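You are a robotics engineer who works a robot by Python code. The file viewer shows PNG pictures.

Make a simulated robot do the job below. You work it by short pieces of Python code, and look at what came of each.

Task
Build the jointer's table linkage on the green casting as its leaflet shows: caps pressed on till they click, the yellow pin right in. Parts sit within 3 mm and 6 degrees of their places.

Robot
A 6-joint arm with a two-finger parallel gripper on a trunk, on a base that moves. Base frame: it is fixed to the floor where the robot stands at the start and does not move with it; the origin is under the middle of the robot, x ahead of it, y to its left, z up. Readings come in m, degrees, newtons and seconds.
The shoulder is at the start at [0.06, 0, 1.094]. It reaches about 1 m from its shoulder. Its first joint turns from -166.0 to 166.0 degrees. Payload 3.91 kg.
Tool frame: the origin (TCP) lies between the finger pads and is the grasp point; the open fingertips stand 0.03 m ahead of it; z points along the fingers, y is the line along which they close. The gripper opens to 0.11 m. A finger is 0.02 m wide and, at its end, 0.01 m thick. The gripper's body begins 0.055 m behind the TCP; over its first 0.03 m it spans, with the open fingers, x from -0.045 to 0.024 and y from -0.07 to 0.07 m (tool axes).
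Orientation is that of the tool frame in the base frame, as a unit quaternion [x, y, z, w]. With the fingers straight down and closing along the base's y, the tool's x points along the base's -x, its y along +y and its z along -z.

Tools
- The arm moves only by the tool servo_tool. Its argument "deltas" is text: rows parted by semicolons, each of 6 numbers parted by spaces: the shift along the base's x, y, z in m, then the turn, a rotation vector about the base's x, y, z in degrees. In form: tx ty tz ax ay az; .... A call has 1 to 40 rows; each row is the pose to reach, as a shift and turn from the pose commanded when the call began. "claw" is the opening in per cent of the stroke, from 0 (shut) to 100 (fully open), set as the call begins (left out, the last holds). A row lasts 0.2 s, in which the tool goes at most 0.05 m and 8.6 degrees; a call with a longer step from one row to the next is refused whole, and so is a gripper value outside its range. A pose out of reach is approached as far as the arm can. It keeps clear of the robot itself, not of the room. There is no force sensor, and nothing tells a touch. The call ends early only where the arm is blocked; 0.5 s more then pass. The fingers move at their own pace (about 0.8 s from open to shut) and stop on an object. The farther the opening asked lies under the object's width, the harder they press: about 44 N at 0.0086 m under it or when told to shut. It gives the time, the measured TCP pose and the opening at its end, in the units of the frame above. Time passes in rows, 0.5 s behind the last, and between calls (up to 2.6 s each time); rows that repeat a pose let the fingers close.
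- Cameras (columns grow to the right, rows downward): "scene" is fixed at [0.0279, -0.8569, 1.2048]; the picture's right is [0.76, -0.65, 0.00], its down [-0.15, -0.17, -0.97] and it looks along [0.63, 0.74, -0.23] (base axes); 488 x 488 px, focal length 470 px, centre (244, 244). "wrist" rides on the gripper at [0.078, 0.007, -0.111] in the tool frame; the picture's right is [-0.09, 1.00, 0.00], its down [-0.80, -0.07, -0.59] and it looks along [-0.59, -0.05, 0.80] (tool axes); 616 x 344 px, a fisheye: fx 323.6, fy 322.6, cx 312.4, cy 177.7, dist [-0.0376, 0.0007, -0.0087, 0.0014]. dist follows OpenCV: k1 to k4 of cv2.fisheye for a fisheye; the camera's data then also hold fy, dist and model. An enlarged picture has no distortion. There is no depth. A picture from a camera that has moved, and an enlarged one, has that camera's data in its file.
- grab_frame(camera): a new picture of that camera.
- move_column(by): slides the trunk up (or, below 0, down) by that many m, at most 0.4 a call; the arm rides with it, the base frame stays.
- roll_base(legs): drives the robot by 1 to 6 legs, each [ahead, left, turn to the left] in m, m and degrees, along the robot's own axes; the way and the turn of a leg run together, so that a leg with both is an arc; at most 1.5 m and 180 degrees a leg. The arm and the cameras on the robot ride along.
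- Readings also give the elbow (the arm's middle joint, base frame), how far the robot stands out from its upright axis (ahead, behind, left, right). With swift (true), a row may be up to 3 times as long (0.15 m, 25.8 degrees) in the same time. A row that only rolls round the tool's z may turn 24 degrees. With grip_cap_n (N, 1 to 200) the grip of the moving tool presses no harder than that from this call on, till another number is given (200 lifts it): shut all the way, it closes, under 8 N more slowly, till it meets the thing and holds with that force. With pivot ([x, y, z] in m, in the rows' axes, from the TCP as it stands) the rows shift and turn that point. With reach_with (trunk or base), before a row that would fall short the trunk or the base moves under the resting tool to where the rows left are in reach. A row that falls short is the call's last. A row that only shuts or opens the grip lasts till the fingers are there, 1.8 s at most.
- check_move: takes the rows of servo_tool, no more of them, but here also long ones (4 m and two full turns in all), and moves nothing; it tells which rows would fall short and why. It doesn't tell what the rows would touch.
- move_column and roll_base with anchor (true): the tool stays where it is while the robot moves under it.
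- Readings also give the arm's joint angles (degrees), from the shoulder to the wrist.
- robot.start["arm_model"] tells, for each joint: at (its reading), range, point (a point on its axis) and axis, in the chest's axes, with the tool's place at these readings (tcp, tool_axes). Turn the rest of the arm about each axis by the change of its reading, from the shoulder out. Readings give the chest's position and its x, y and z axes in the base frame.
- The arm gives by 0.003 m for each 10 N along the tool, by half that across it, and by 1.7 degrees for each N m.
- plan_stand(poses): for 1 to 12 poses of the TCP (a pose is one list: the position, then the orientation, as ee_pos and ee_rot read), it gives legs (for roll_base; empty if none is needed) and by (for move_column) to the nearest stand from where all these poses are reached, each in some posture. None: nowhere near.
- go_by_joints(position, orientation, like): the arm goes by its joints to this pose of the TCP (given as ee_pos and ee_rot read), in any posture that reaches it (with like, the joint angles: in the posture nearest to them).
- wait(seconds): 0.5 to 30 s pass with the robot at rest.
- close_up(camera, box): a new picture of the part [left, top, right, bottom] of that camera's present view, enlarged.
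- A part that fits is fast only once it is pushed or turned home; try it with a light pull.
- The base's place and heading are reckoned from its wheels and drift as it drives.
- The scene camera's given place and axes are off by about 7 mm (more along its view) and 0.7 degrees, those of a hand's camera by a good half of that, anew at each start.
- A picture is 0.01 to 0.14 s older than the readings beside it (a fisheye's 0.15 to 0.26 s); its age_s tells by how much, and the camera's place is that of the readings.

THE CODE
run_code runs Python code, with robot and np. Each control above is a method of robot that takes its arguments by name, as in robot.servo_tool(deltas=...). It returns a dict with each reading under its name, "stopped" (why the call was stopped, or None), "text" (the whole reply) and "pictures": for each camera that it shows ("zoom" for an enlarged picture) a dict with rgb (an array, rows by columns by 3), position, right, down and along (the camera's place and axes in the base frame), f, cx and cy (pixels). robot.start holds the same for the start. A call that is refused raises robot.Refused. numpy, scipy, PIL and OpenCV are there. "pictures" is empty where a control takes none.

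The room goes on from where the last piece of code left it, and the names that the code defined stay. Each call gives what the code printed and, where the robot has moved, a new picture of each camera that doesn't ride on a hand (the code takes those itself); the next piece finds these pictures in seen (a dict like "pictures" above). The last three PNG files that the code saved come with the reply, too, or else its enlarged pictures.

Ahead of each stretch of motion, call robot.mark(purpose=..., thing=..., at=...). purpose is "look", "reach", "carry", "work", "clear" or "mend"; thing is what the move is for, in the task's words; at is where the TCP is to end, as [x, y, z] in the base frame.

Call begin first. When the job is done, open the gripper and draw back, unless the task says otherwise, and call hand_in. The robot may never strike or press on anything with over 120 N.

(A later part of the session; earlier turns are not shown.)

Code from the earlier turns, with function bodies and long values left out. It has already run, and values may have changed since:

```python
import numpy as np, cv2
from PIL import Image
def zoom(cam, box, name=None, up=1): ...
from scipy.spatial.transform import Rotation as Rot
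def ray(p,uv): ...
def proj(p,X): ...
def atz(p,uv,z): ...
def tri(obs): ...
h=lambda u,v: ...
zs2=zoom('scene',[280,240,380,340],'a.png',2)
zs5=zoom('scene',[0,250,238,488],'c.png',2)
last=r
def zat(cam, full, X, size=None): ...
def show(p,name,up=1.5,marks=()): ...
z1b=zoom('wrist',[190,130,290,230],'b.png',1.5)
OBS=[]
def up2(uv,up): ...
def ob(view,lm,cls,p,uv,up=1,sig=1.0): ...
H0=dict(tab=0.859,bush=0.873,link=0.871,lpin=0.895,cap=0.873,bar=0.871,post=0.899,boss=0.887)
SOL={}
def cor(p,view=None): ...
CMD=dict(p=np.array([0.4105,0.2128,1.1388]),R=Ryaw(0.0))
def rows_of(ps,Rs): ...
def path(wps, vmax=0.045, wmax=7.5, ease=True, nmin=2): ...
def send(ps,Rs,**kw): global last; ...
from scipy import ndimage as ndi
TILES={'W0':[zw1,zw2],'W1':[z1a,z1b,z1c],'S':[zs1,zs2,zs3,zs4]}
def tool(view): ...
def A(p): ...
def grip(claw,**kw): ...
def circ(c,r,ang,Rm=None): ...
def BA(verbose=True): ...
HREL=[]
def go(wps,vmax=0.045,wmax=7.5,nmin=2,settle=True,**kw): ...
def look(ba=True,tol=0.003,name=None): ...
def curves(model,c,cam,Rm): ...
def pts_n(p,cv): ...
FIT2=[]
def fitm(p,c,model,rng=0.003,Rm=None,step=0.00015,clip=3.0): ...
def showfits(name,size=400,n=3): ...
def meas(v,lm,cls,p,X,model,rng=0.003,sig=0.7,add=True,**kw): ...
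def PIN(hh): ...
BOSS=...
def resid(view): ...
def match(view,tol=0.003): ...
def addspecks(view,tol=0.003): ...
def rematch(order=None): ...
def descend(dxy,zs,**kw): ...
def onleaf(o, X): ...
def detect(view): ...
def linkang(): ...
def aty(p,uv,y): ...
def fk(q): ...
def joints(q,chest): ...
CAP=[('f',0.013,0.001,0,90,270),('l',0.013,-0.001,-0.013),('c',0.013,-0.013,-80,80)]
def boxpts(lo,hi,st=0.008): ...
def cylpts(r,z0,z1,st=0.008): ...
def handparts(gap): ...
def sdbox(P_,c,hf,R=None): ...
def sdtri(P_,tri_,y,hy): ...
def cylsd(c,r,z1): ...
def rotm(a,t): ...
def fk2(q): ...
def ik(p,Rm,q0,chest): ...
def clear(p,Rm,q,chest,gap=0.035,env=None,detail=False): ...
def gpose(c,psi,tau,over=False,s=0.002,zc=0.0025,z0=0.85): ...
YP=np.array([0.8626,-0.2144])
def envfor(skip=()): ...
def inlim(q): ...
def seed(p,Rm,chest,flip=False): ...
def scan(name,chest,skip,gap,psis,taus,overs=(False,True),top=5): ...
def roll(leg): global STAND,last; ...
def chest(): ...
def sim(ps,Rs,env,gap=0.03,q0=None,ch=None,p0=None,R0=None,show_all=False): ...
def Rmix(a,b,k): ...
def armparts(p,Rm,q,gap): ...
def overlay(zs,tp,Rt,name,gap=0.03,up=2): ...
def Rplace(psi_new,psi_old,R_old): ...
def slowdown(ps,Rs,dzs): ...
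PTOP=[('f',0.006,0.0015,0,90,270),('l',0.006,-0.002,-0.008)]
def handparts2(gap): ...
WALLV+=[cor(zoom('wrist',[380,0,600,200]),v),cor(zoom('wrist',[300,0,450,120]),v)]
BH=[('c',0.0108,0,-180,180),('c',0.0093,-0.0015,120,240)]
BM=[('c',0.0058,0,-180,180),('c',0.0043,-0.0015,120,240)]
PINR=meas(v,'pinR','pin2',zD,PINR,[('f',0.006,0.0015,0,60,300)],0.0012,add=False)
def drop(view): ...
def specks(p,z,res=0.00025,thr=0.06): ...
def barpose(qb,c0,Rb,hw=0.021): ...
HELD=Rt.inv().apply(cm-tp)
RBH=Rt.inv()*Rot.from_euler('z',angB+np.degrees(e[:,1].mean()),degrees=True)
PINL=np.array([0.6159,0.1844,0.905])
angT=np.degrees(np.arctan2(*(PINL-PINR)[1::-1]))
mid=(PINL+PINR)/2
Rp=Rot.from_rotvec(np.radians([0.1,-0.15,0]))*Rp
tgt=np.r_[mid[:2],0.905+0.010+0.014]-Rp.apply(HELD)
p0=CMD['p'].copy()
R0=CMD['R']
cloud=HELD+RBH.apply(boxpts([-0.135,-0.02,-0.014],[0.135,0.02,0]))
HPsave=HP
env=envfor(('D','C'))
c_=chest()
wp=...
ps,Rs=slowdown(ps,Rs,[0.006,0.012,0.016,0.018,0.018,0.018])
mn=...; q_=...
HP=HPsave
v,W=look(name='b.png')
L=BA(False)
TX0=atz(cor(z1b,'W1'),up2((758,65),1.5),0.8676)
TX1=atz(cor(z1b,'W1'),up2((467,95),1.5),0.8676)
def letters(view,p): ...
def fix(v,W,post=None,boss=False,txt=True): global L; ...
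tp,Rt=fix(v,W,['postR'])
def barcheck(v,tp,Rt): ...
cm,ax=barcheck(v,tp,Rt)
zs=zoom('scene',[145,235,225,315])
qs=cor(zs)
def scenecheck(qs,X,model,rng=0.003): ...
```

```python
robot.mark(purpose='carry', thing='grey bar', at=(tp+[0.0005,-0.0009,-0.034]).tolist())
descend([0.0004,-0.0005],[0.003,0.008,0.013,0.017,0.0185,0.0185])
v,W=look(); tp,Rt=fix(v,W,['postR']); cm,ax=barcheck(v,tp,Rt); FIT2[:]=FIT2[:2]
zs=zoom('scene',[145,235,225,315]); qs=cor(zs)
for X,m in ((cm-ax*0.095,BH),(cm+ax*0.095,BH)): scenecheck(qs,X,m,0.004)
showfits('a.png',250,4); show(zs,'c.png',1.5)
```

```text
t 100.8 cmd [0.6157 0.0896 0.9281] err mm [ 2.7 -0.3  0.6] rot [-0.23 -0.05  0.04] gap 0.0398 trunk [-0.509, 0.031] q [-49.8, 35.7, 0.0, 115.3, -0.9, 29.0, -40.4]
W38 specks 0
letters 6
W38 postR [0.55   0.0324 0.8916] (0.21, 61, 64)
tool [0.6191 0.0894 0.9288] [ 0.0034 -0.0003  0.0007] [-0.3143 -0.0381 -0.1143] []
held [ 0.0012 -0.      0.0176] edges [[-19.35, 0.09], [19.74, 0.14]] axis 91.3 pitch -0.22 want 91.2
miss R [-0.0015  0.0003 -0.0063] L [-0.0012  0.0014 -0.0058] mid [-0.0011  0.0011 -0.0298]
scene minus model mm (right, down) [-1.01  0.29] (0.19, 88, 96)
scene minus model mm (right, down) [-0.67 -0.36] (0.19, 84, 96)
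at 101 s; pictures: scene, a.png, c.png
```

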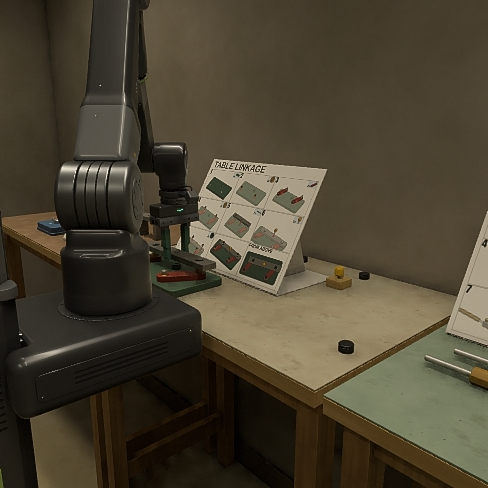

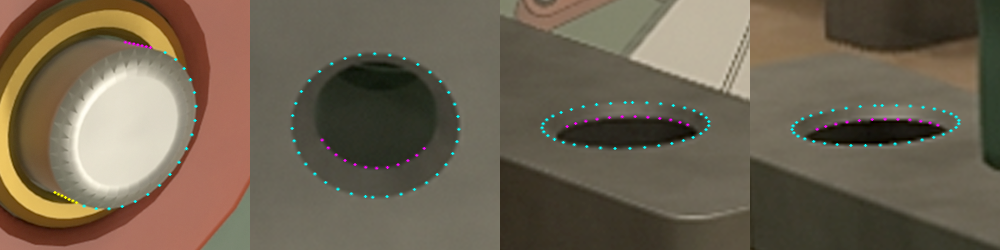

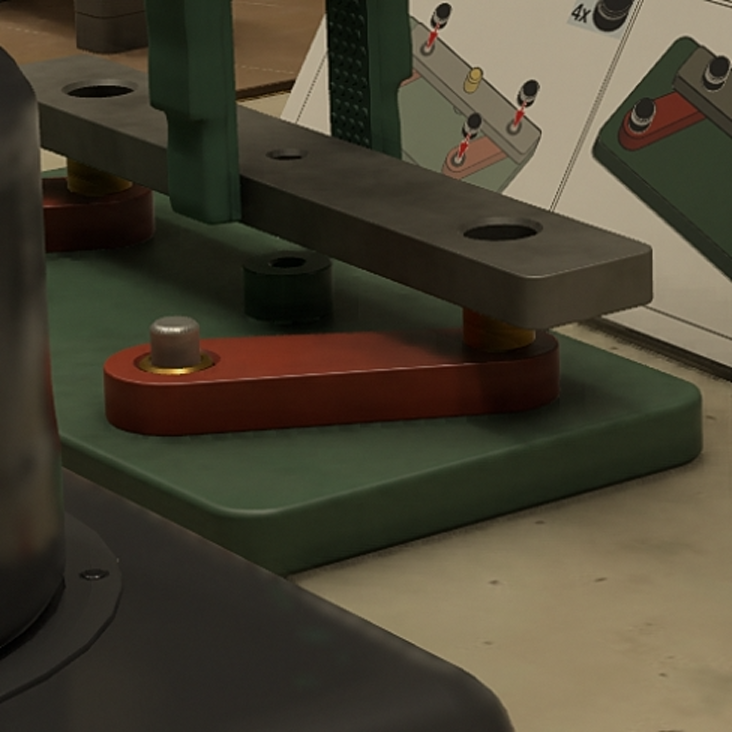

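```python
descend([-0.0005,0.0006],[0.0007,0.002,0.004,0.007,0.011,0.0145,0.0165,0.017,0.017])
v,W=look(); tp,Rt=fix(v,W,['postR']); cm,ax=barcheck(v,tp,Rt); FIT2.clear()
zs=zoom('scene',[145,235,225,315]); qs=cor(zs)
for X,m in ((cm,BM),): scenecheck(qs,X,m,0.004)
FIT2.clear(); show(zs,'c.png',2); zm=zat('wrist',cor(W,v),cm,60); show(zm,'a.png',0.8)
```

```text
t 102.7 cmd [0.6152 0.0902 0.9111] err mm [3.7 0.2 3.2] rot [-0.15  0.03  0.04] gap 0.0398 trunk [-0.509, 0.031] q [-49.9, 38.2, 0.0, 115.4, -0.7, 26.5, -40.6]
W39 specks 0
letters 6
W39 postR [0.551  0.0315 0.8916] (0.39, 61, 64)
tool [0.618  0.0903 0.9135] [0.0028 0.0001 0.0024] [-0.2628  0.0542 -0.0841] []
held [ 0.0012 -0.      0.0176] edges [[-20.19, -0.77], [19.68, 0.04]] axis 90.85 pitch -0.16 want 91.2
miss R [ 0.0004 -0.0007  0.009 ] L [-0.0008  0.0003  0.0093] mid [ 0.0001  0.0001 -0.0146]
scene minus model mm (right, down) [-0.51  0.18] (0.16, 80, 96)
at 103 s; pictures: scene, c.png, a.png
```

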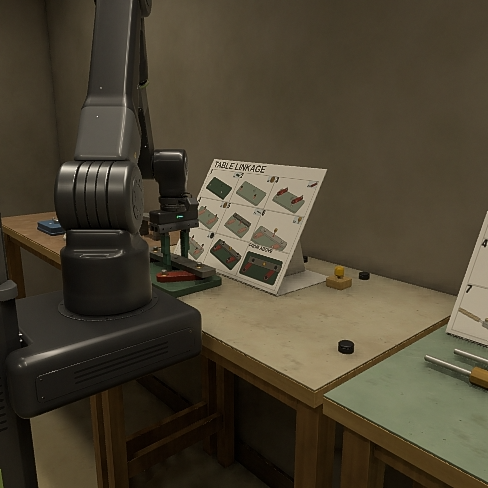

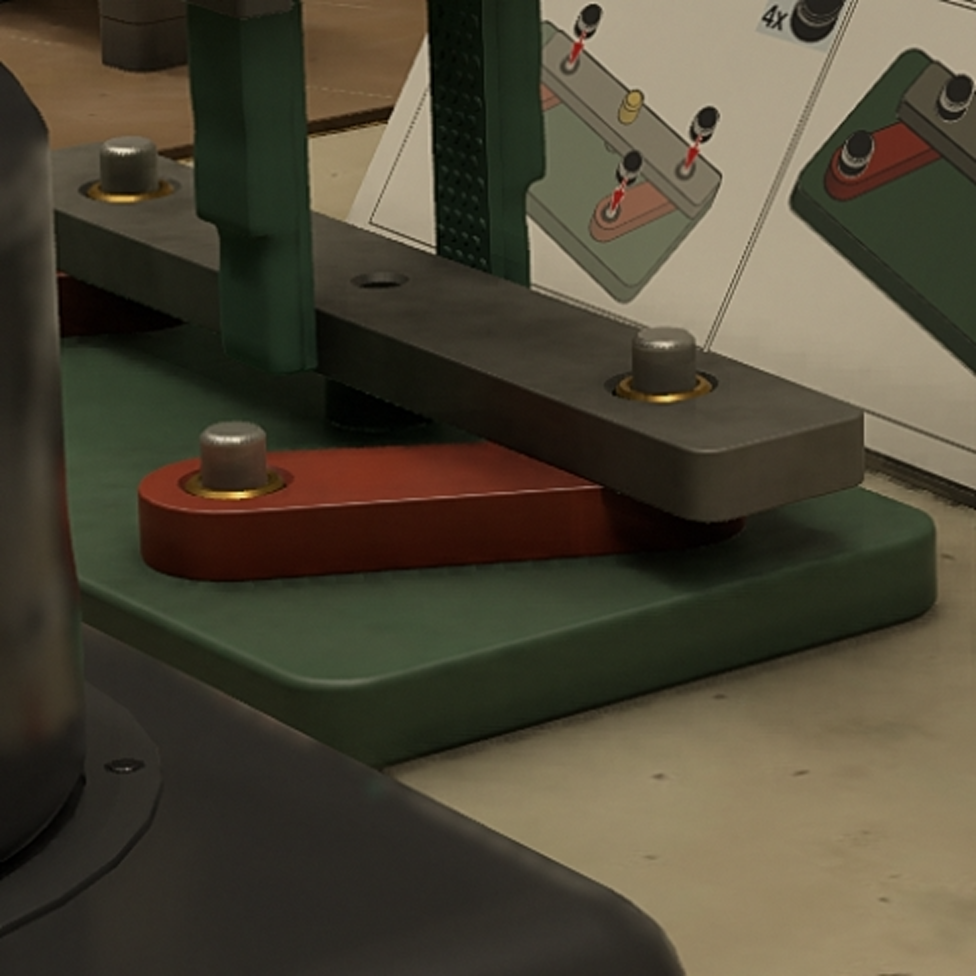

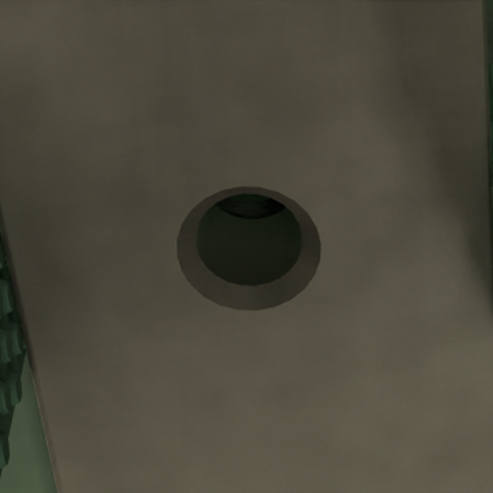

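```python
BARC=cm.copy()
zy=zoom('scene',[315,250,365,300]); qy=cor(zy); show(zy,'c.png',1.5)
for nm,u_ in dict(top=(580,255),l=(532,300),r=(628,300),bot=(580,354)).items(): pass
YH=[('f',0.011,0.0025,0,90,270),('l',0.011,-0.003,-0.016)]
print(fitm(qy,np.r_[YP,0.8945],YH,0.002)); 
FIT2.append((qy,[circ(np.r_[YP,z_],r_,np.linspace(0,6.28,60)) for z_,r_ in [(0.87,0.005),(0.874,0.009),(0.876,0.011),(0.892,0.011),(0.894,0.009)]]))
showfits('a.png',500)
def scan2(c,z0,zc,chest_,env,gap,psis,taus,overs=(False,True),top=4,s=0.002):
    out=[]
    for over in overs:
        for psi in psis:
            for tau in taus:
                p,R=gpose(c,psi,tau,over,s=s+0.008*max(0,1-tau/25),zc=zc,z0=z0); Rm=R.as_matrix(); q,ok=ik(p,Rm,seed(p,Rm,chest_),chest_); q[6]=(q[6]+180)%360-180
                if ok and inlim(q): out.append((clear(p,Rm,q,chest_,gap,env),over,psi,tau,q.round(0),clear(p,Rm,q,chest_,gap,env,True)))
    out.sort(key=lambda x:-x[0])
    for ov in overs:
        for tau in taus:
            for o in [o for o in out if o[1]==ov and o[3]==tau][:top]: print(o[1:4],o[4],o[5])
env=envfor(('D','C')); env.pop('ypin'); env.pop('block')
scan2(YP,0.876,0.001,chest(),env,0.04,range(30,111,15),(10,15,20,25,30),top=1)
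```

```text
(array([ 0.8646, -0.2132,  0.8945]), (0.45, 56, 64))
(False, 45, 10) [  5.  49.   0.  86.  12.  38. -60.] [('fore/board', -1), ('body/board', 15), ('hous/board', 24)]
(False, 105, 15) [   8.   53.    0.   77.   16.   57. -123.] [('fore/board', 8), ('fing/plate', 35), ('box/board', 44)]
(False, 105, 20) [  10.   55.    0.   74.   21.   61. -127.] [('fore/board', 21), ('fing/plate', 36), ('fing/capF', 51)]
(False, 90, 25) [  13.   54.    0.   76.   29.   59. -120.] [('fore/board', 37), ('fing/plate', 41), ('fing/capF', 50)]
(False, 90, 30) [  15.   56.    0.   74.   33.   63. -123.] [('fing/plate', 42), ('fing/capF', 50), ('fore/board', 55)]
(True, 45, 10) [  5.  49.   0.  86.  12.  38. 120.] [('fore/board', -1), ('body/board', 15), ('hous/board', 24)]
(True, 105, 15) [ 8. 53.  0. 77. 16. 57. 57.] [('fore/board', 8), ('cam/board', 10), ('fing/plate', 35)]
(True, 90, 20) [11. 53.  0. 77. 24. 56. 65.] [('fore/board', 20), ('cam/board', 21), ('fing/plate', 40)]
(True, 75, 25) [13. 52.  0. 80. 32. 52. 71.] [('cam/board', 31), ('fore/board', 36), ('fing/plate', 37)]
(True, 60, 30) [16. 51.  0. 84. 42. 46. 74.] [('fing/plate', 35), ('body/board', 36), ('cam/board', 37)]
at 103 s; pictures: c.png, a.png
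```

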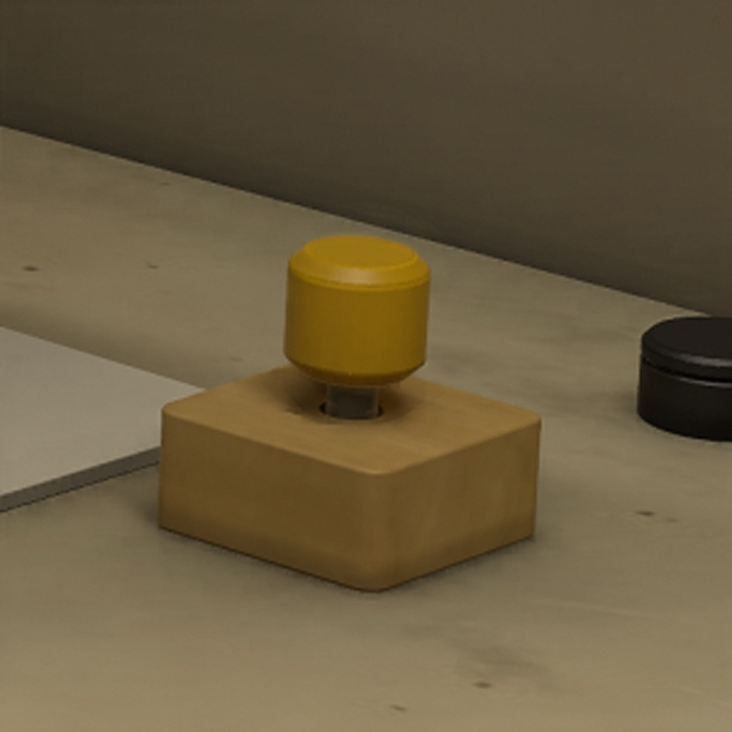

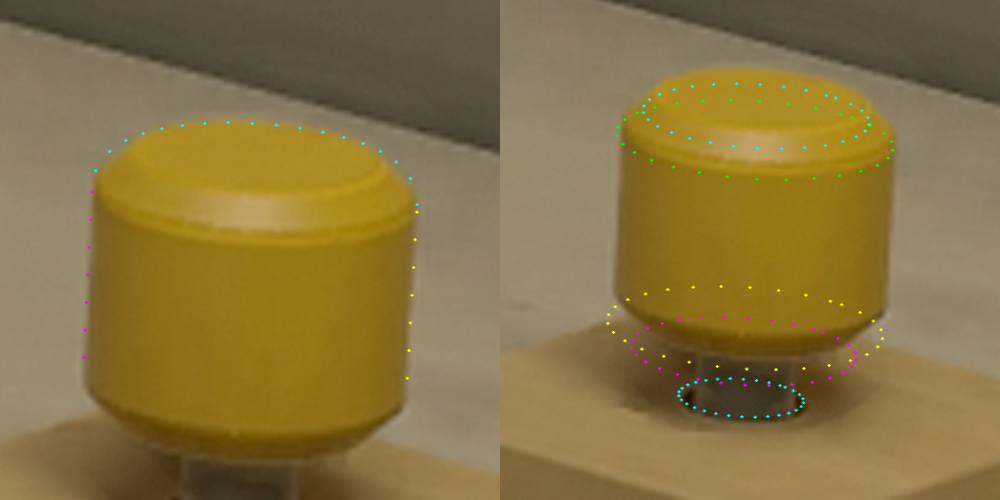

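```python
YP=np.array([0.8632,-0.2143]); YTOP=0.8958
pY,RY=gpose(YP,90,25,False,s=0.003,zc=0.003,z0=0.876)
OFF=np.array([0.0022,-0.0005,0.0015]); p0=CMD['p'].copy(); R0=CMD['R']
wp=[(p0+[0,-0.003,0.045],R0),([0.635,-0.08,0.985],Rmix(R0,RY,0.3)),([0.72,-0.27,0.985],Rmix(R0,RY,0.8)),(A(pY)+[-0.015,-0.025,0.045],RY),(A(pY)+[0,-0.005,0.016],RY),(A(pY),RY)]
ps,Rs=path(wp); env=envfor(('D','C')); sim(ps,Rs,env,gap=0.046,show_all=False)
env.pop('ypin'); env.pop('block'); sim(ps,Rs,env,gap=0.06)
```

```text
rows 16 max joint step 13.1 worst (8, 15, [('fing/block', 8), ('fing/ypin', 9), ('fore/board', 37)]) end [('fing/block', 8), ('fing/ypin', 9), ('fore/board', 37)] [  13.   54.    0.   76.   29.   59. -120.]
rows 16 max joint step 13.1 worst (37, 15, [('fore/board', 37), ('fing/plate', 41), ('fing/capF', 42)]) end [('fore/board', 37), ('fing/plate', 41), ('fing/capF', 42)] [  13.   54.    0.   76.   29.   59. -120.]
at 103 s; pictures: none, as the robot has not moved
```

```python
robot.mark(purpose='clear', thing='grey bar', at=(p0+[0,0,0.045]).tolist())
grip(48)
v,W=look(); tp,Rt=fix(v,W,['postR']); BARC=meas(v,'barM','',zat('wrist',cor(W,v),BARC,70),BARC*[1,1,0]+[0,0,0.8957],BM,0.002,add=False); FIT2.clear()
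robot.mark(purpose='reach', thing='yellow pin', at=pY.tolist())
go(wp)
v,W=look(name='b.png'); L=BA(False); q=cor(W,v); tp,Rt=tool(v); print('tool',tp,tp-CMD['p'],np.degrees((Rt*CMD['R'].inv()).as_rotvec()),'corner',tp+Rt.apply([0.01,0,0.03]))
YH=[('c',0.0084,0,100,260),('l',0.011,-0.003,-0.0165),('c',0.011,-0.0172,-80,80),('l',0.004,-0.023,-0.0255)]
zY=zat('wrist',q,np.r_[YP,0.885],100); cy=meas(v,'y','',zY,np.r_[YP,YTOP],YH[:3],0.004,add=False); print(Rt.inv().apply(cy-tp))
zy=zoom('scene',[315,250,365,300]); show(zy,'c.png',1.2)
showfits('a.png',500)
```

```text
t 103.5 cmd [0.6152 0.0902 0.9111] err mm [ 3.3 -1.7  0.3] rot [ 0.02 -0.13  0.04] gap 0.0532 trunk [-0.509, 0.031] q [-49.8, 38.4, 0.0, 115.6, -0.6, 25.8, -40.8]
W40 specks 0
letters 6
W40 postR [0.5502 0.0309 0.8916] (0.57, 61, 64)
tool [0.6181 0.0902 0.9125] [ 0.0029 -0.0001  0.0014] [ 0.0868 -0.0091 -0.1117] []
W40 barM [0.6178 0.089  0.8957] (0.41, 96, 96)
t 107.8 cmd [ 0.861  -0.2204  0.9089] err mm [3.9 0.2 1.5] rot [ 0.    0.07 -0.32] gap 0.0532 trunk [-0.509, 0.031] q [12.9, 53.8, 0.0, 75.8, 28.7, 59.7, -119.4]
W41 specks (11, 17, array([ 0.7, -2.6]))
tool [ 0.8637 -0.2217  0.91  ] [ 0.0027 -0.0012  0.001 ] [ 0.1198  0.137  -0.3278] corner [ 0.8637 -0.218   0.8785]
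W41 y [ 0.8623 -0.2144  0.8958] (0.64, 86, 92)
[-0.0005  0.0015  0.0159]
at 108 s; pictures: scene, b.png, c.png, a.png
```

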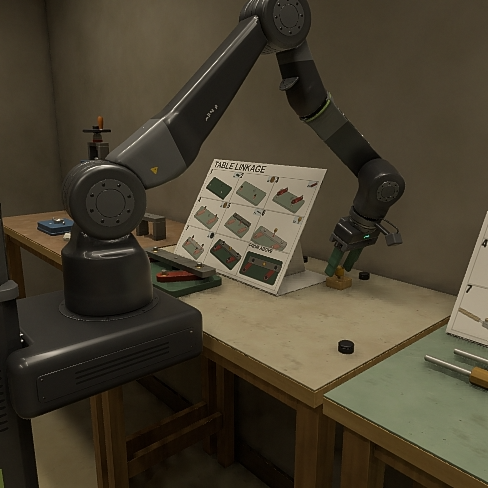

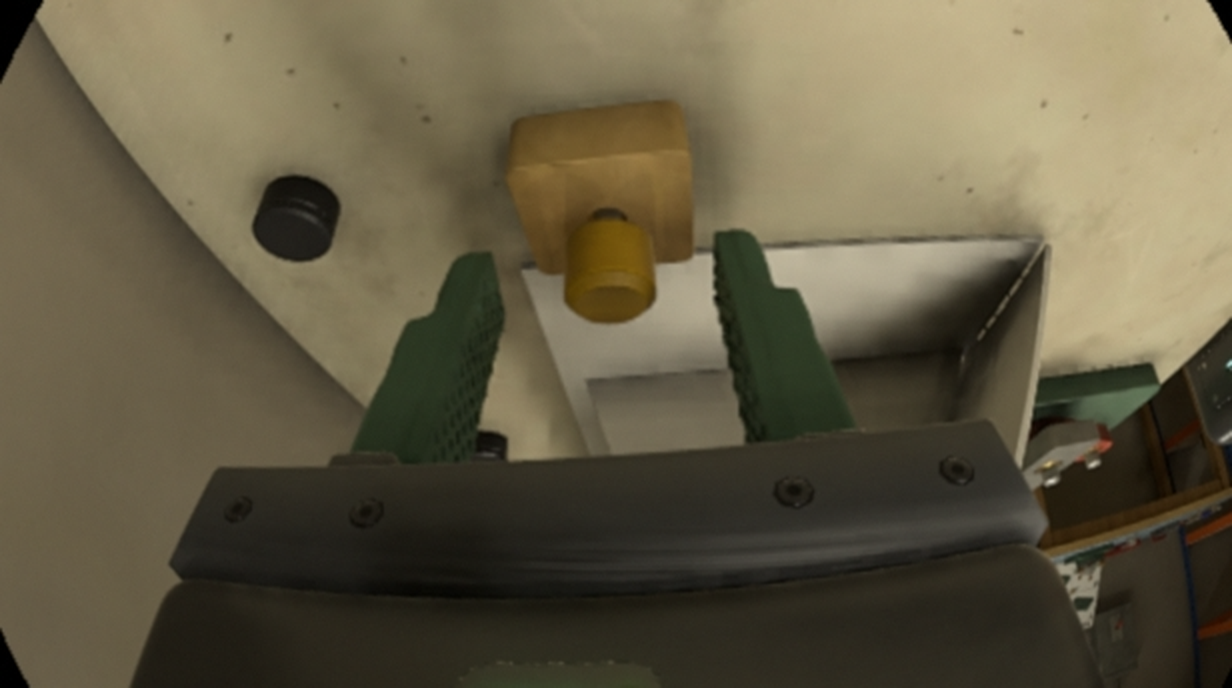

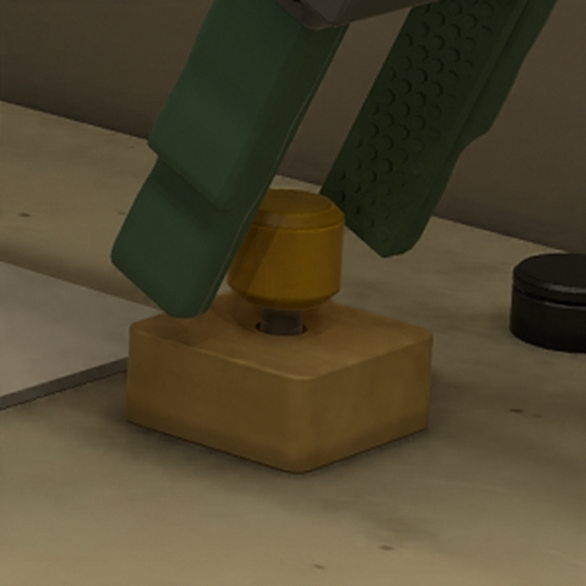

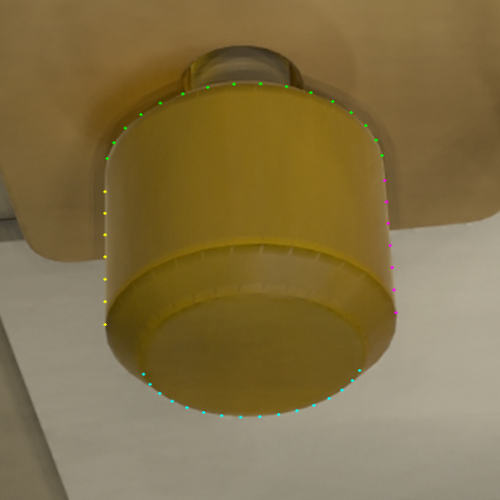

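```python
H0['ytop']=YTOP
ob(v,'ypin','ytop',zY,proj(cor(zY,v),cy),1,1.0)
meas('S','ypin','ytop',[p for p in [zs2]][0],cy,YH[:3],0.002)
meas(v,'capF','cap',zat('wrist',q,L['capF'],80),L['capF'],CAP)
L=BA(); print(L['ypin'],L['capF']); YTOP=L['ypin'][2]
send([CMD['p']+[-0.0012,0.0005,0.0005]]*5,[CMD['R']]*5,claw=0)
v,W=look(); L=BA(False); q=cor(W,v); tp,Rt=tool(v); print('tool',tp,tp-CMD['p'],'corner',tp+Rt.apply([0.01,0,0.03]))
zY=zat('wrist',q,np.r_[YP,0.885],100); cy=meas(v,'y','',zY,L['ypin'],YH[:3],0.003,add=False); HELD=Rt.inv().apply(cy-tp); HAX=Rt.inv().apply([0,0,1.]); RH=Rt.inv(); print(HELD,HAX)
showfits('a.png',300,5)
```

```text
S ypin [ 0.8628 -0.2144  0.8958] (0.57, 91, 92)
W41 capF [ 0.9545 -0.218   0.8631] (0.46, 86, 96)
dw [ 3.5573 -0.965  -0.1494] [0.013  0.3168 0.2995] ds [ 5.4679 -3.3935  2.7019] [-0.9172 -0.2147 -0.1412] B {0: [-0.0011, -0.0015, 0.0022], 2: [-0.0015, -0.0003, 0.0002]}
H {'bar': 0.8638, 'boss': 0.8814, 'bush': 0.8638, 'cap': 0.8631, 'cast': 0.868, 'link': 0.8639, 'lpin': 0.8873, 'pin2': 0.9054, 'post': 0.8917, 'tab': 0.8499, 'ytop': 0.8961} sd tab 0.0003
n 556 med 0.11 nbig 0 [] tool res max 1.9
[ 0.8622 -0.2149  0.8961] [ 0.9545 -0.218   0.8631]
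t 108.9 cmd [ 0.8598 -0.2199  0.9094] err mm [3.2 0.5 1.9] rot [-0.09 -0.18 -0.29] gap 0.0202 trunk [-0.509, 0.031] q [12.8, 53.4, 0.0, 76.4, 28.6, 59.1, -119.4]
W42 specks (13, 18, array([-1.4,  0.7]))
tool [ 0.8621 -0.2196  0.911 ] [0.0023 0.0003 0.0016] corner [ 0.8622 -0.2161  0.8796]
W42 y [ 0.8622 -0.2149  0.8961] (0.58, 78, 92)
[ 0.002  -0.0001  0.0156] [-0.4202 -0.0025 -0.9074]
at 109 s; pictures: scene, a.png
```

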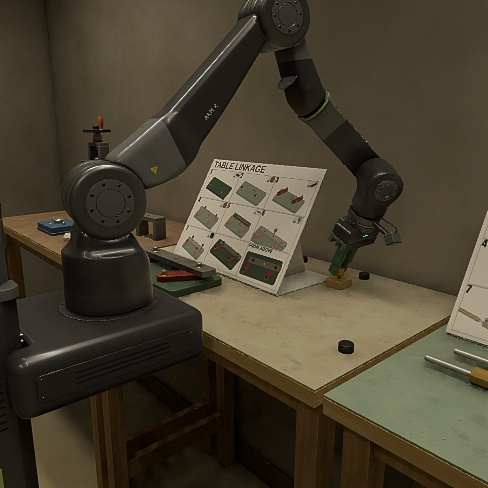

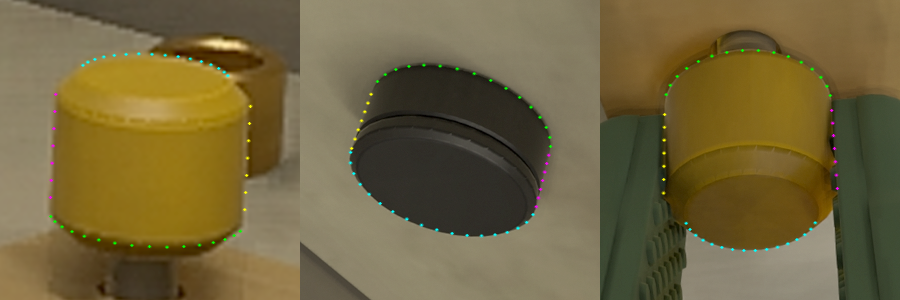

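```python
OFF=np.array([0.0025,-0.0003,0.0008]); p0=CMD['p'].copy(); R0=CMD['R']
tgt=np.r_[BARC[:2],0.8957+0.006+0.046]-R0.apply(HELD)
ps=[p0+[0,0,z_] for z_ in (0.004,0.012,0.024)]; Rs=[R0]*3
sv=dict(CMD); CMD['p']=ps[-1]
p2,R2=path([(p0+[-0.006,-0.008,0.055],R0),([0.76,-0.262,0.99],R0),([0.65,-0.15,1.005],R0),([0.618,0.02,1.003],R0),(A(tgt)+[0,0,0.02],R0)]); CMD.update(sv)
ps,Rs=slowdown(ps+p2,Rs+R2,[0.007,0.013,0.018,0.02,0.02])
env=envfor(('D','C')); env.pop('ypin'); env.pop('block'); sim(ps,Rs,env,gap=0.022); print([p.round(3).tolist() for p in ps[:7]])
```

```text
rows 22 max joint step 8.8 worst (38, 0, [('fore/board', 38), ('fing/plate', 43), ('body/board', 53)]) end [('fing/board', 98), ('body/board', 102), ('fing/plate', 104)] [-35.  28.   0. 116.  46.  29. -95.]
[[0.86, -0.22, 0.913], [0.86, -0.22, 0.921], [0.86, -0.22, 0.933], [0.857, -0.224, 0.954], [0.829, -0.242, 0.977], [0.789, -0.257, 0.985], [0.747, -0.26, 0.992]]
at 109 s; pictures: none, as the robot has not moved
```

```python
robot.mark(purpose='carry', thing='yellow pin', at=tgt.tolist())
send(ps,Rs)
v,W=look(name='b.png'); q=cor(W,v)
zY=zoom('wrist',[250,60,360,170]); show(zY,'a.png',1.5)
zs=zoom('scene',[150,215,210,275]); show(zs,'c.png',2)
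```

```text
t 114.0 cmd [0.6153 0.0846 0.9619] err mm [ 4.2 -0.5  0.4] rot [-0.19 -0.12 -0.19] gap 0.0202 trunk [-0.509, 0.031] q [-34.2, 28.4, 0.0, 115.2, 45.0, 29.2, -94.2]
W43 specks (2, 2, array([0., 0.]))
at 114 s; pictures: scene, b.png, a.png, c.png
```

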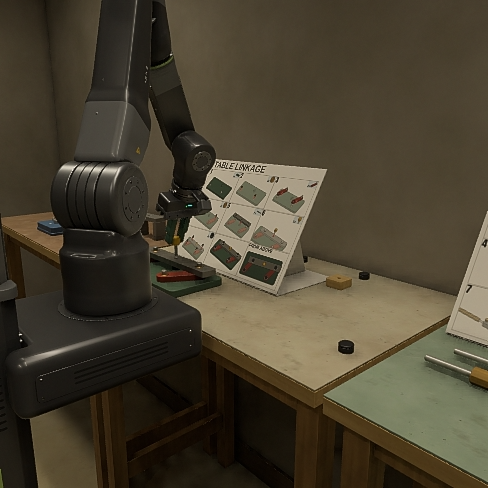

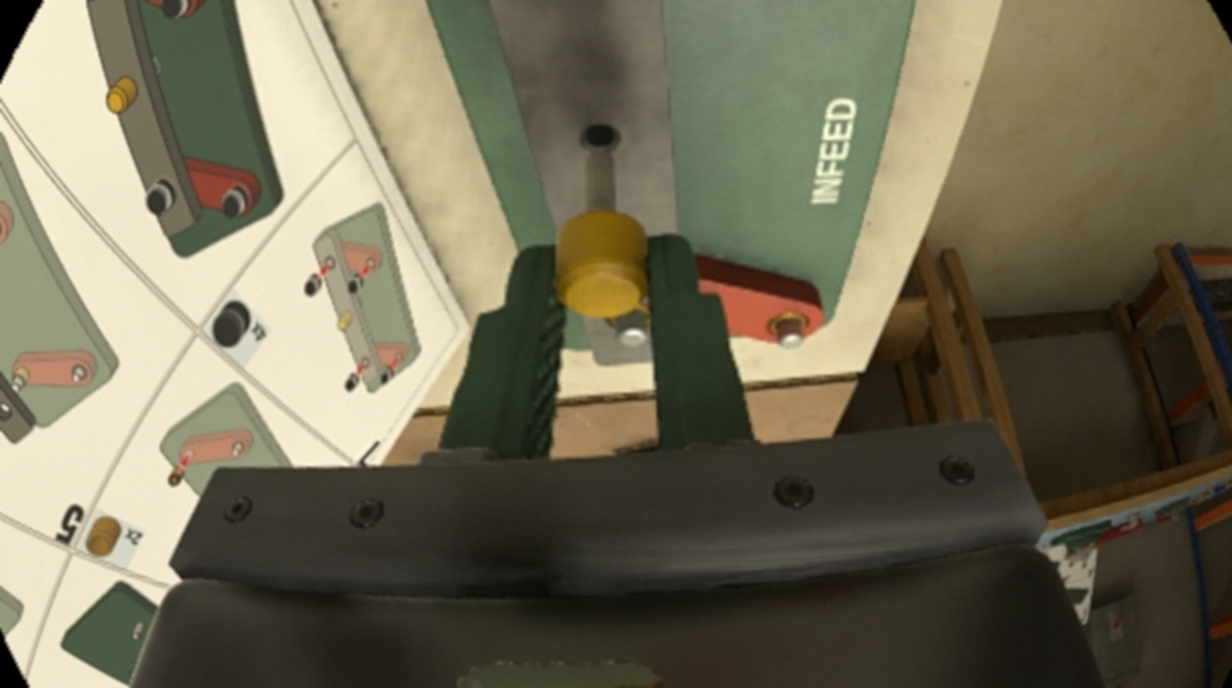

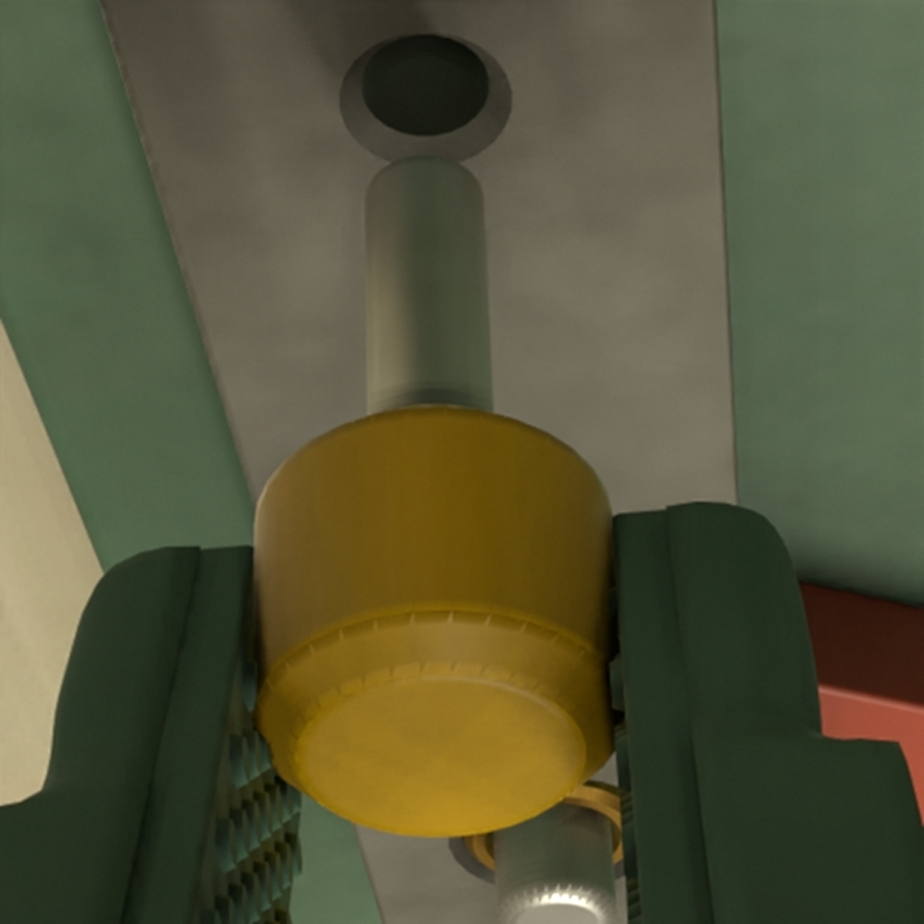

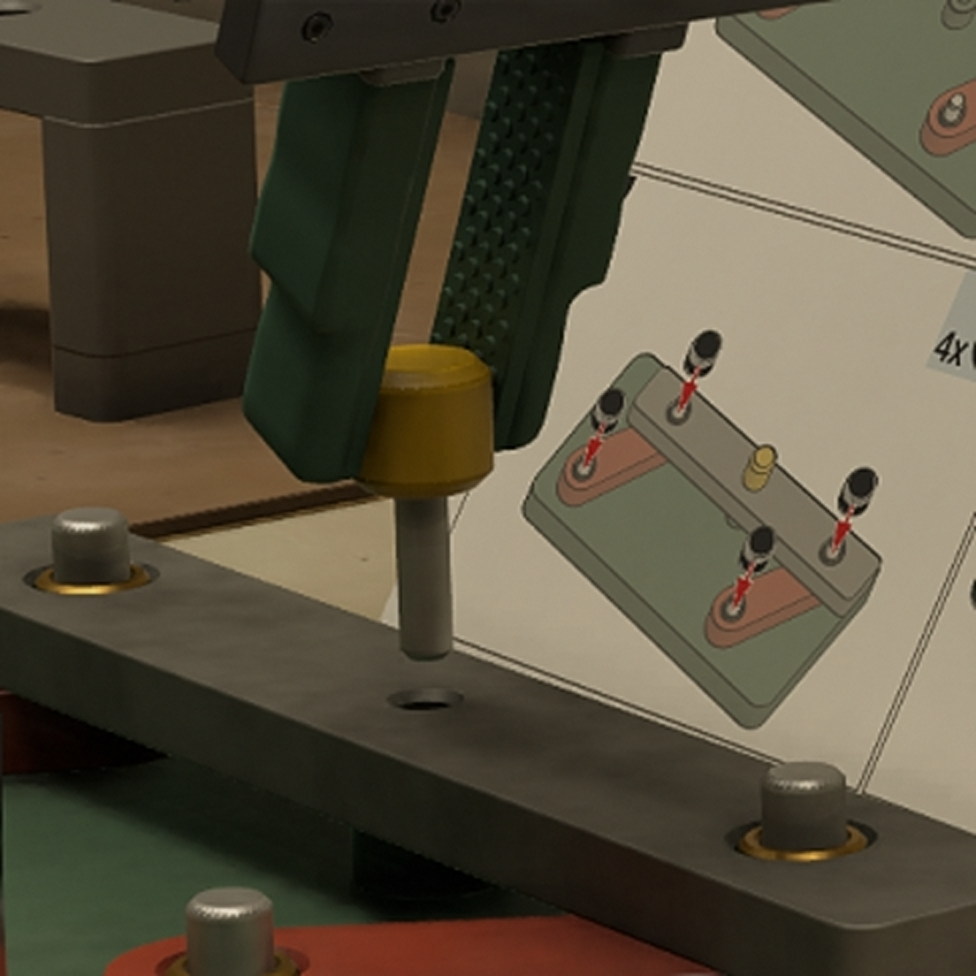

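```python
H0['bar2']=0.8957; HREL[:]=[('bar2','cast',0.028,0.0003)]
meas(v,'barM','bar2',zY,BARC,BM,0.004)
meas('S','barM','bar2',zs,BARC,BM,0.004)
tp,Rt=fix(v,W,['postL'])
def tipfit(v,zY,zs,tp,Rt):
    Rp_=(Rt*RH).as_matrix(); top=tp+Rt.apply(HELD); tip=top-Rp_[:,2]*0.046
    SH=[('l',0.004,0.0012,0.017),('c',0.004,0.0009,-85,85)]; SHs=[('l',0.004,0.0012,0.022),('c',0.0032,0.0,-70,70)]
    qw=cor(zY,v); qs=cor(zs)
    hd,_=fitm(qw,top,YH[:3],0.002,Rm=Rp_); a,sa=fitm(qw,tip,SH,0.003,Rm=Rp_); b,sb=fitm(qs,tip,SHs,0.004,Rm=Rp_)
    X,res=tri([(qw,proj(qw,a)),(qs,proj(qs,b))]); print('head',Rt.inv().apply(hd-tp),'tip model',tip,'wrist',a,sa,'scene',b,sb,'tri',X,res,'axis',Rp_[:,2]); return X
X=tipfit(v,zY,zs,tp,Rt); print('hole',L['barM'],'boss',L['boss'],'miss',L['barM']-X)
showfits('a.png',300,3)
```

```text
W43 barM [0.6178 0.0882 0.8957] (0.19, 85, 96)
S barM [0.6179 0.0895 0.8957] (0.21, 83, 96)
letters 6
W43 postL [0.5463 0.2203 0.8917] (0.61, 63, 64)
tool [0.6183 0.0861 0.9633] [0.003  0.0015 0.0014] [-0.2503 -0.1009 -0.329 ] []
head [ 0.002  -0.0001  0.0156] tip model [0.6183 0.0907 0.9023] wrist [0.6183 0.0908 0.9023] (0.23, 60, 62) scene [0.6187 0.0899 0.9023] (0.19, 56, 56) tri [0.6186 0.0903 0.9024] [0.0004 0.0004] axis [0.0007 0.0017 1.    ]
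hole [0.6178 0.0891 0.8958] boss [0.6181 0.0891 0.8814] miss [-0.0007 -0.0012 -0.0066]
at 114 s; pictures: a.png
```

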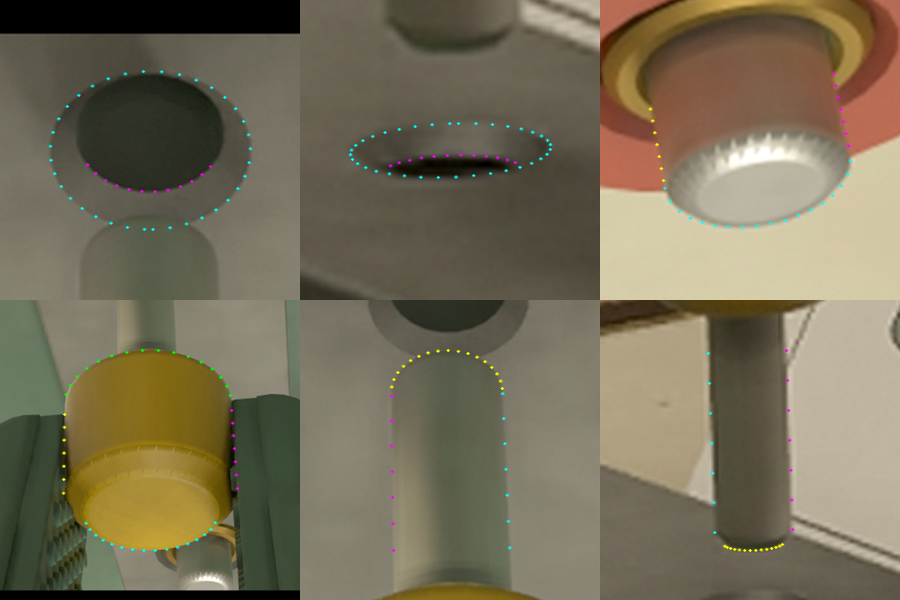

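```python
robot.mark(purpose='work', thing='yellow pin', at=(tp+[-0.0005,-0.0014,-0.0326]).tolist())
descend([-0.0004,-0.0007],[0.0015,0.0035,0.0045,0.0045])
v,W=look(); zY=zoom('wrist',[250,60,360,170]); zs=zoom('scene',[150,215,210,275])
tp,Rt=fix(v,W,['postL']); hc=meas(v,'barM','bar2',zY,L['barM'],[('c',0.0058,0,-110,110)],0.001,add=False)
X=tipfit(v,zY,zs,tp,Rt); print('hole',L['barM'],'miss',L['barM']-X)
showfits('a.png',250,5)
```

```text
t 114.9 cmd [0.6149 0.0839 0.9574] err mm [ 4.7 -0.5  0.2] rot [-0.33 -0.11 -0.27] gap 0.0202 trunk [-0.509, 0.031] q [-33.8, 29.3, 0.0, 115.3, 46.1, 28.7, -95.8]
W44 specks (0, 3, array([0., 0.]))
letters 6
W44 postL [0.5481 0.219  0.8916] (0.84, 60, 64)
tool [0.6181 0.0839 0.9587] [ 0.0032 -0.      0.0013] [-0.1775 -0.1431 -0.3463] []
W44 barM [0.6178 0.0891 0.8958] (0.56, 41, 44)
head [ 0.002  -0.0001  0.0156] tip model [0.6182 0.0885 0.8977] wrist [0.6182 0.0887 0.8977] (0.2, 62, 62) scene [0.6188 0.0882 0.8977] (0.21, 54, 56) tri [0.6184 0.0881 0.898 ] [0.0004 0.0004] axis [-0.      0.0004  1.    ]
hole [0.6178 0.0891 0.8958] miss [-0.0006  0.001  -0.0022]
at 115 s; pictures: scene, a.png
```

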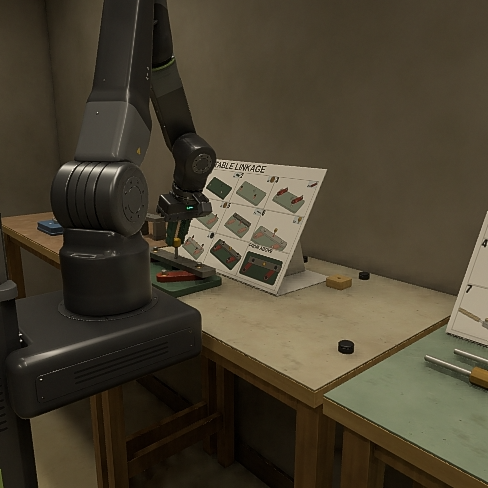

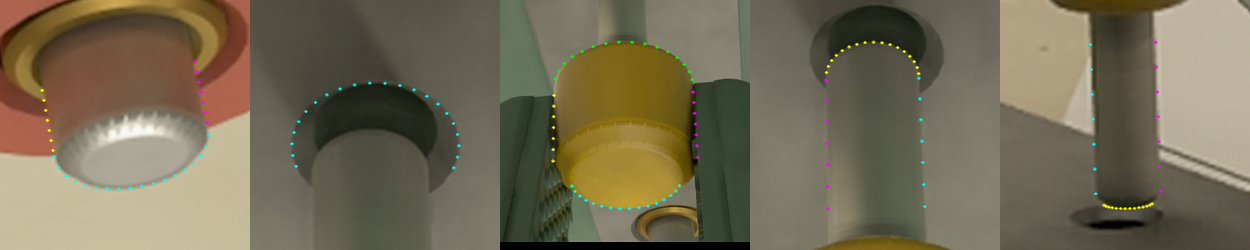

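```python
descend([-0.0003,0.0006],[0.0007,0.002,0.004,0.008,0.013,0.017,0.021,0.026,0.0295,0.031,0.031])
v,W=look(); zY=zoom('wrist',[250,60,360,170]); zs=zoom('scene',[150,225,210,285]); show(zs,'c.png',2); show(zY,'b.png',1)
tp,Rt=fix(v,W,['postL']); Rp_=(Rt*RH).as_matrix(); hd,st=fitm(cor(zY,v),tp+Rt.apply(HELD),YH[:3],0.002,Rm=Rp_); print(hd,Rt.inv().apply(hd-tp),st); FIT2.clear()
```

```text
t 117.2 cmd [0.6146 0.0845 0.9264] err mm [ 4.  -0.2  2.5] rot [ 0.   -0.28 -0.23] gap 0.0202 trunk [-0.509, 0.031] q [-32.7, 34.3, 0.0, 115.1, 53.5, 26.1, -105.0]
W45 specks (2, 2, array([-0.2,  1.9]))
letters 6
W45 postL [0.5458 0.2203 0.8916] (0.55, 63, 64)
tool [0.6179 0.0844 0.9299] [ 0.0034 -0.      0.0036] [-0.0866 -0.2139 -0.3323] []
[0.6181 0.0891 0.915 ] [ 0.002  -0.0001  0.0156] (0.59, 84, 92)
at 117 s; pictures: scene, c.png, b.png
```

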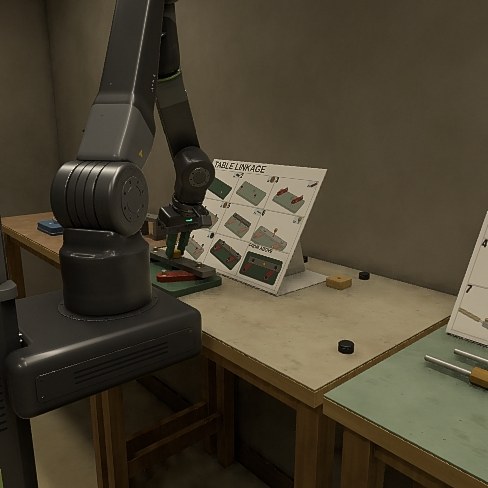

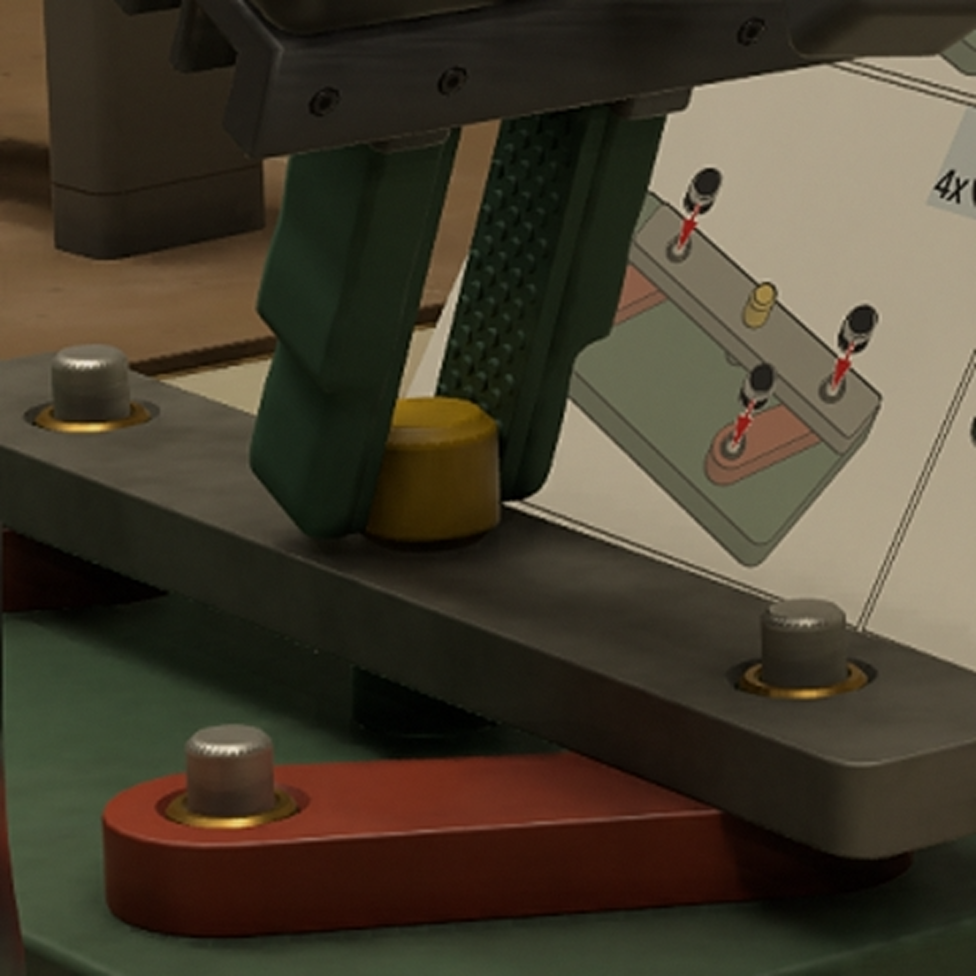

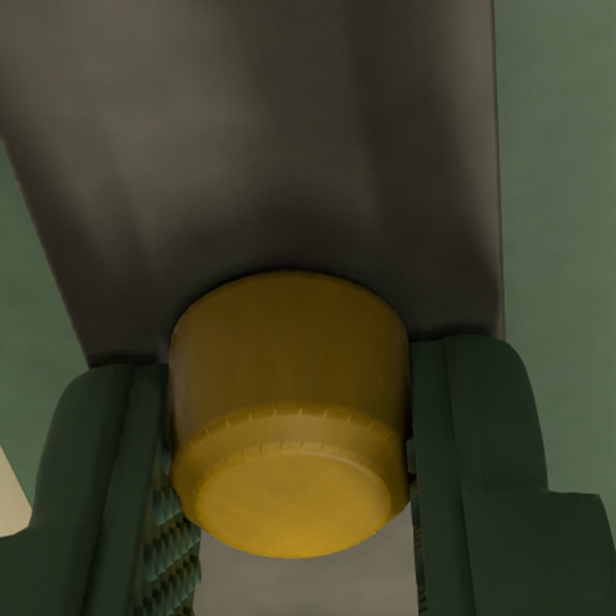

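```python
def wallortho(p,x0,ys,zs_):
    Y,Z=np.meshgrid(ys,zs_); G=np.stack([x0-0.0245*Y,Y,Z],-1); uv=proj(p,G).astype(np.float32); dep=(G-p['position'])@np.array(p['along'])
    g=np.log(p['rgb'].astype(np.float32).mean(2)+3); im=cv2.remap(g,uv[...,0],uv[...,1],cv2.INTER_LINEAR,borderValue=0)
    m=(im>0)&(dep>0.02)&(uv[...,0]>2)&(uv[...,0]<g.shape[1]-3)&(uv[...,1]>2)&(uv[...,1]<g.shape[0]-3); mf=m.astype(np.float32)
    bl=lambda s: cv2.GaussianBlur(im*mf,(0,0),s)/(cv2.GaussianBlur(mf,(0,0),s)+1e-6)
    return (bl(2.5)-bl(9))*mf, cv2.erode(m.astype(np.uint8),np.ones((21,21),np.uint8))>0
ys=np.arange(-0.25,0.2,0.001); zs_=np.arange(0.865,1.02,0.001)
for a,b in [(0,2),(0,4),(2,4),(0,5),(2,5),(1,3)]:
    sc=[]; xs_=np.arange(0.985,1.045,0.0025)
    for x0 in xs_:
        A_,ma=wallortho(WALLV[a],x0,ys,zs_); B_,mb=wallortho(WALLV[b],x0,ys,zs_); m=ma&mb&(np.abs(A_)<0.02)&(np.abs(B_)<0.02)
        sc.append(np.corrcoef(A_[m],B_[m])[0,1] if m.sum()>500 else -1)
    print(a,b,xs_[np.argmax(sc)].round(4),np.round(sc,2),m.sum())
ims=[np.clip(128+wallortho(WALLV[k],1.0,ys,zs_)[0]*8000,0,255).astype(np.uint8)[::-1] for k in (0,2,4,5)]
Image.fromarray(cv2.resize(np.vstack(ims),None,fx=1.6,fy=1.6)).save('a.png')
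q5=cor(zs5); 
def atx(p,uv,x):
    o,d=ray(p,uv); return o+d*(x-o[0])/d[0]
b_=atz(q5,h(305,337),0); print(b_,aty(q5,h(303,280),b_[1]))
```

```text
0 2 1.015 [0.18 0.17 0.15 0.22 0.28 0.36 0.46 0.51 0.55 0.56 0.58 0.62 0.63 0.62 0.62 0.59 0.55 0.52 0.51 0.5  0.49 0.49 0.49 0.46] 7951
0 4 0.9875 [ 0.29  0.29  0.27  0.07 -0.    0.01  0.08  0.08  0.02 -0.03 -0.08 -0.09 -0.16 -0.23 -0.21 -0.21 -0.2  -0.19 -0.18 -0.16 -0.12 -0.07 -0.02  0.02] 6389
2 4 0.9875 [ 0.44  0.44  0.37  0.31  0.22  0.18  0.25  0.22  0.16  0.07  0.03 -0.04 -0.12 -0.14 -0.14 -0.16 -0.16 -0.18 -0.14 -0.12 -0.08 -0.05 -0.01  0.01] 6426
0 5 0.985 [-1 -1 -1 -1 -1 -1 -1 -1 -1 -1 -1 -1 -1 -1 -1 -1 -1 -1 -1 -1 -1 -1 -1 -1] 0
2 5 0.985 [-1 -1 -1 -1 -1 -1 -1 -1 -1 -1 -1 -1 -1 -1 -1 -1 -1 -1 -1 -1 -1 -1 -1 -1] 0
1 3 1.0 [0.7  0.73 0.76 0.85 0.87 0.88 0.91 0.88 0.83 0.7  0.62 0.59 0.54 0.49 0.45 0.39 0.37 0.34 0.31 0.25 0.2  0.17 0.13 0.08] 20104
[0.9419 1.8025 0.    ] [0.9467 1.8025 0.0887]
at 117 s; pictures: a.png
```

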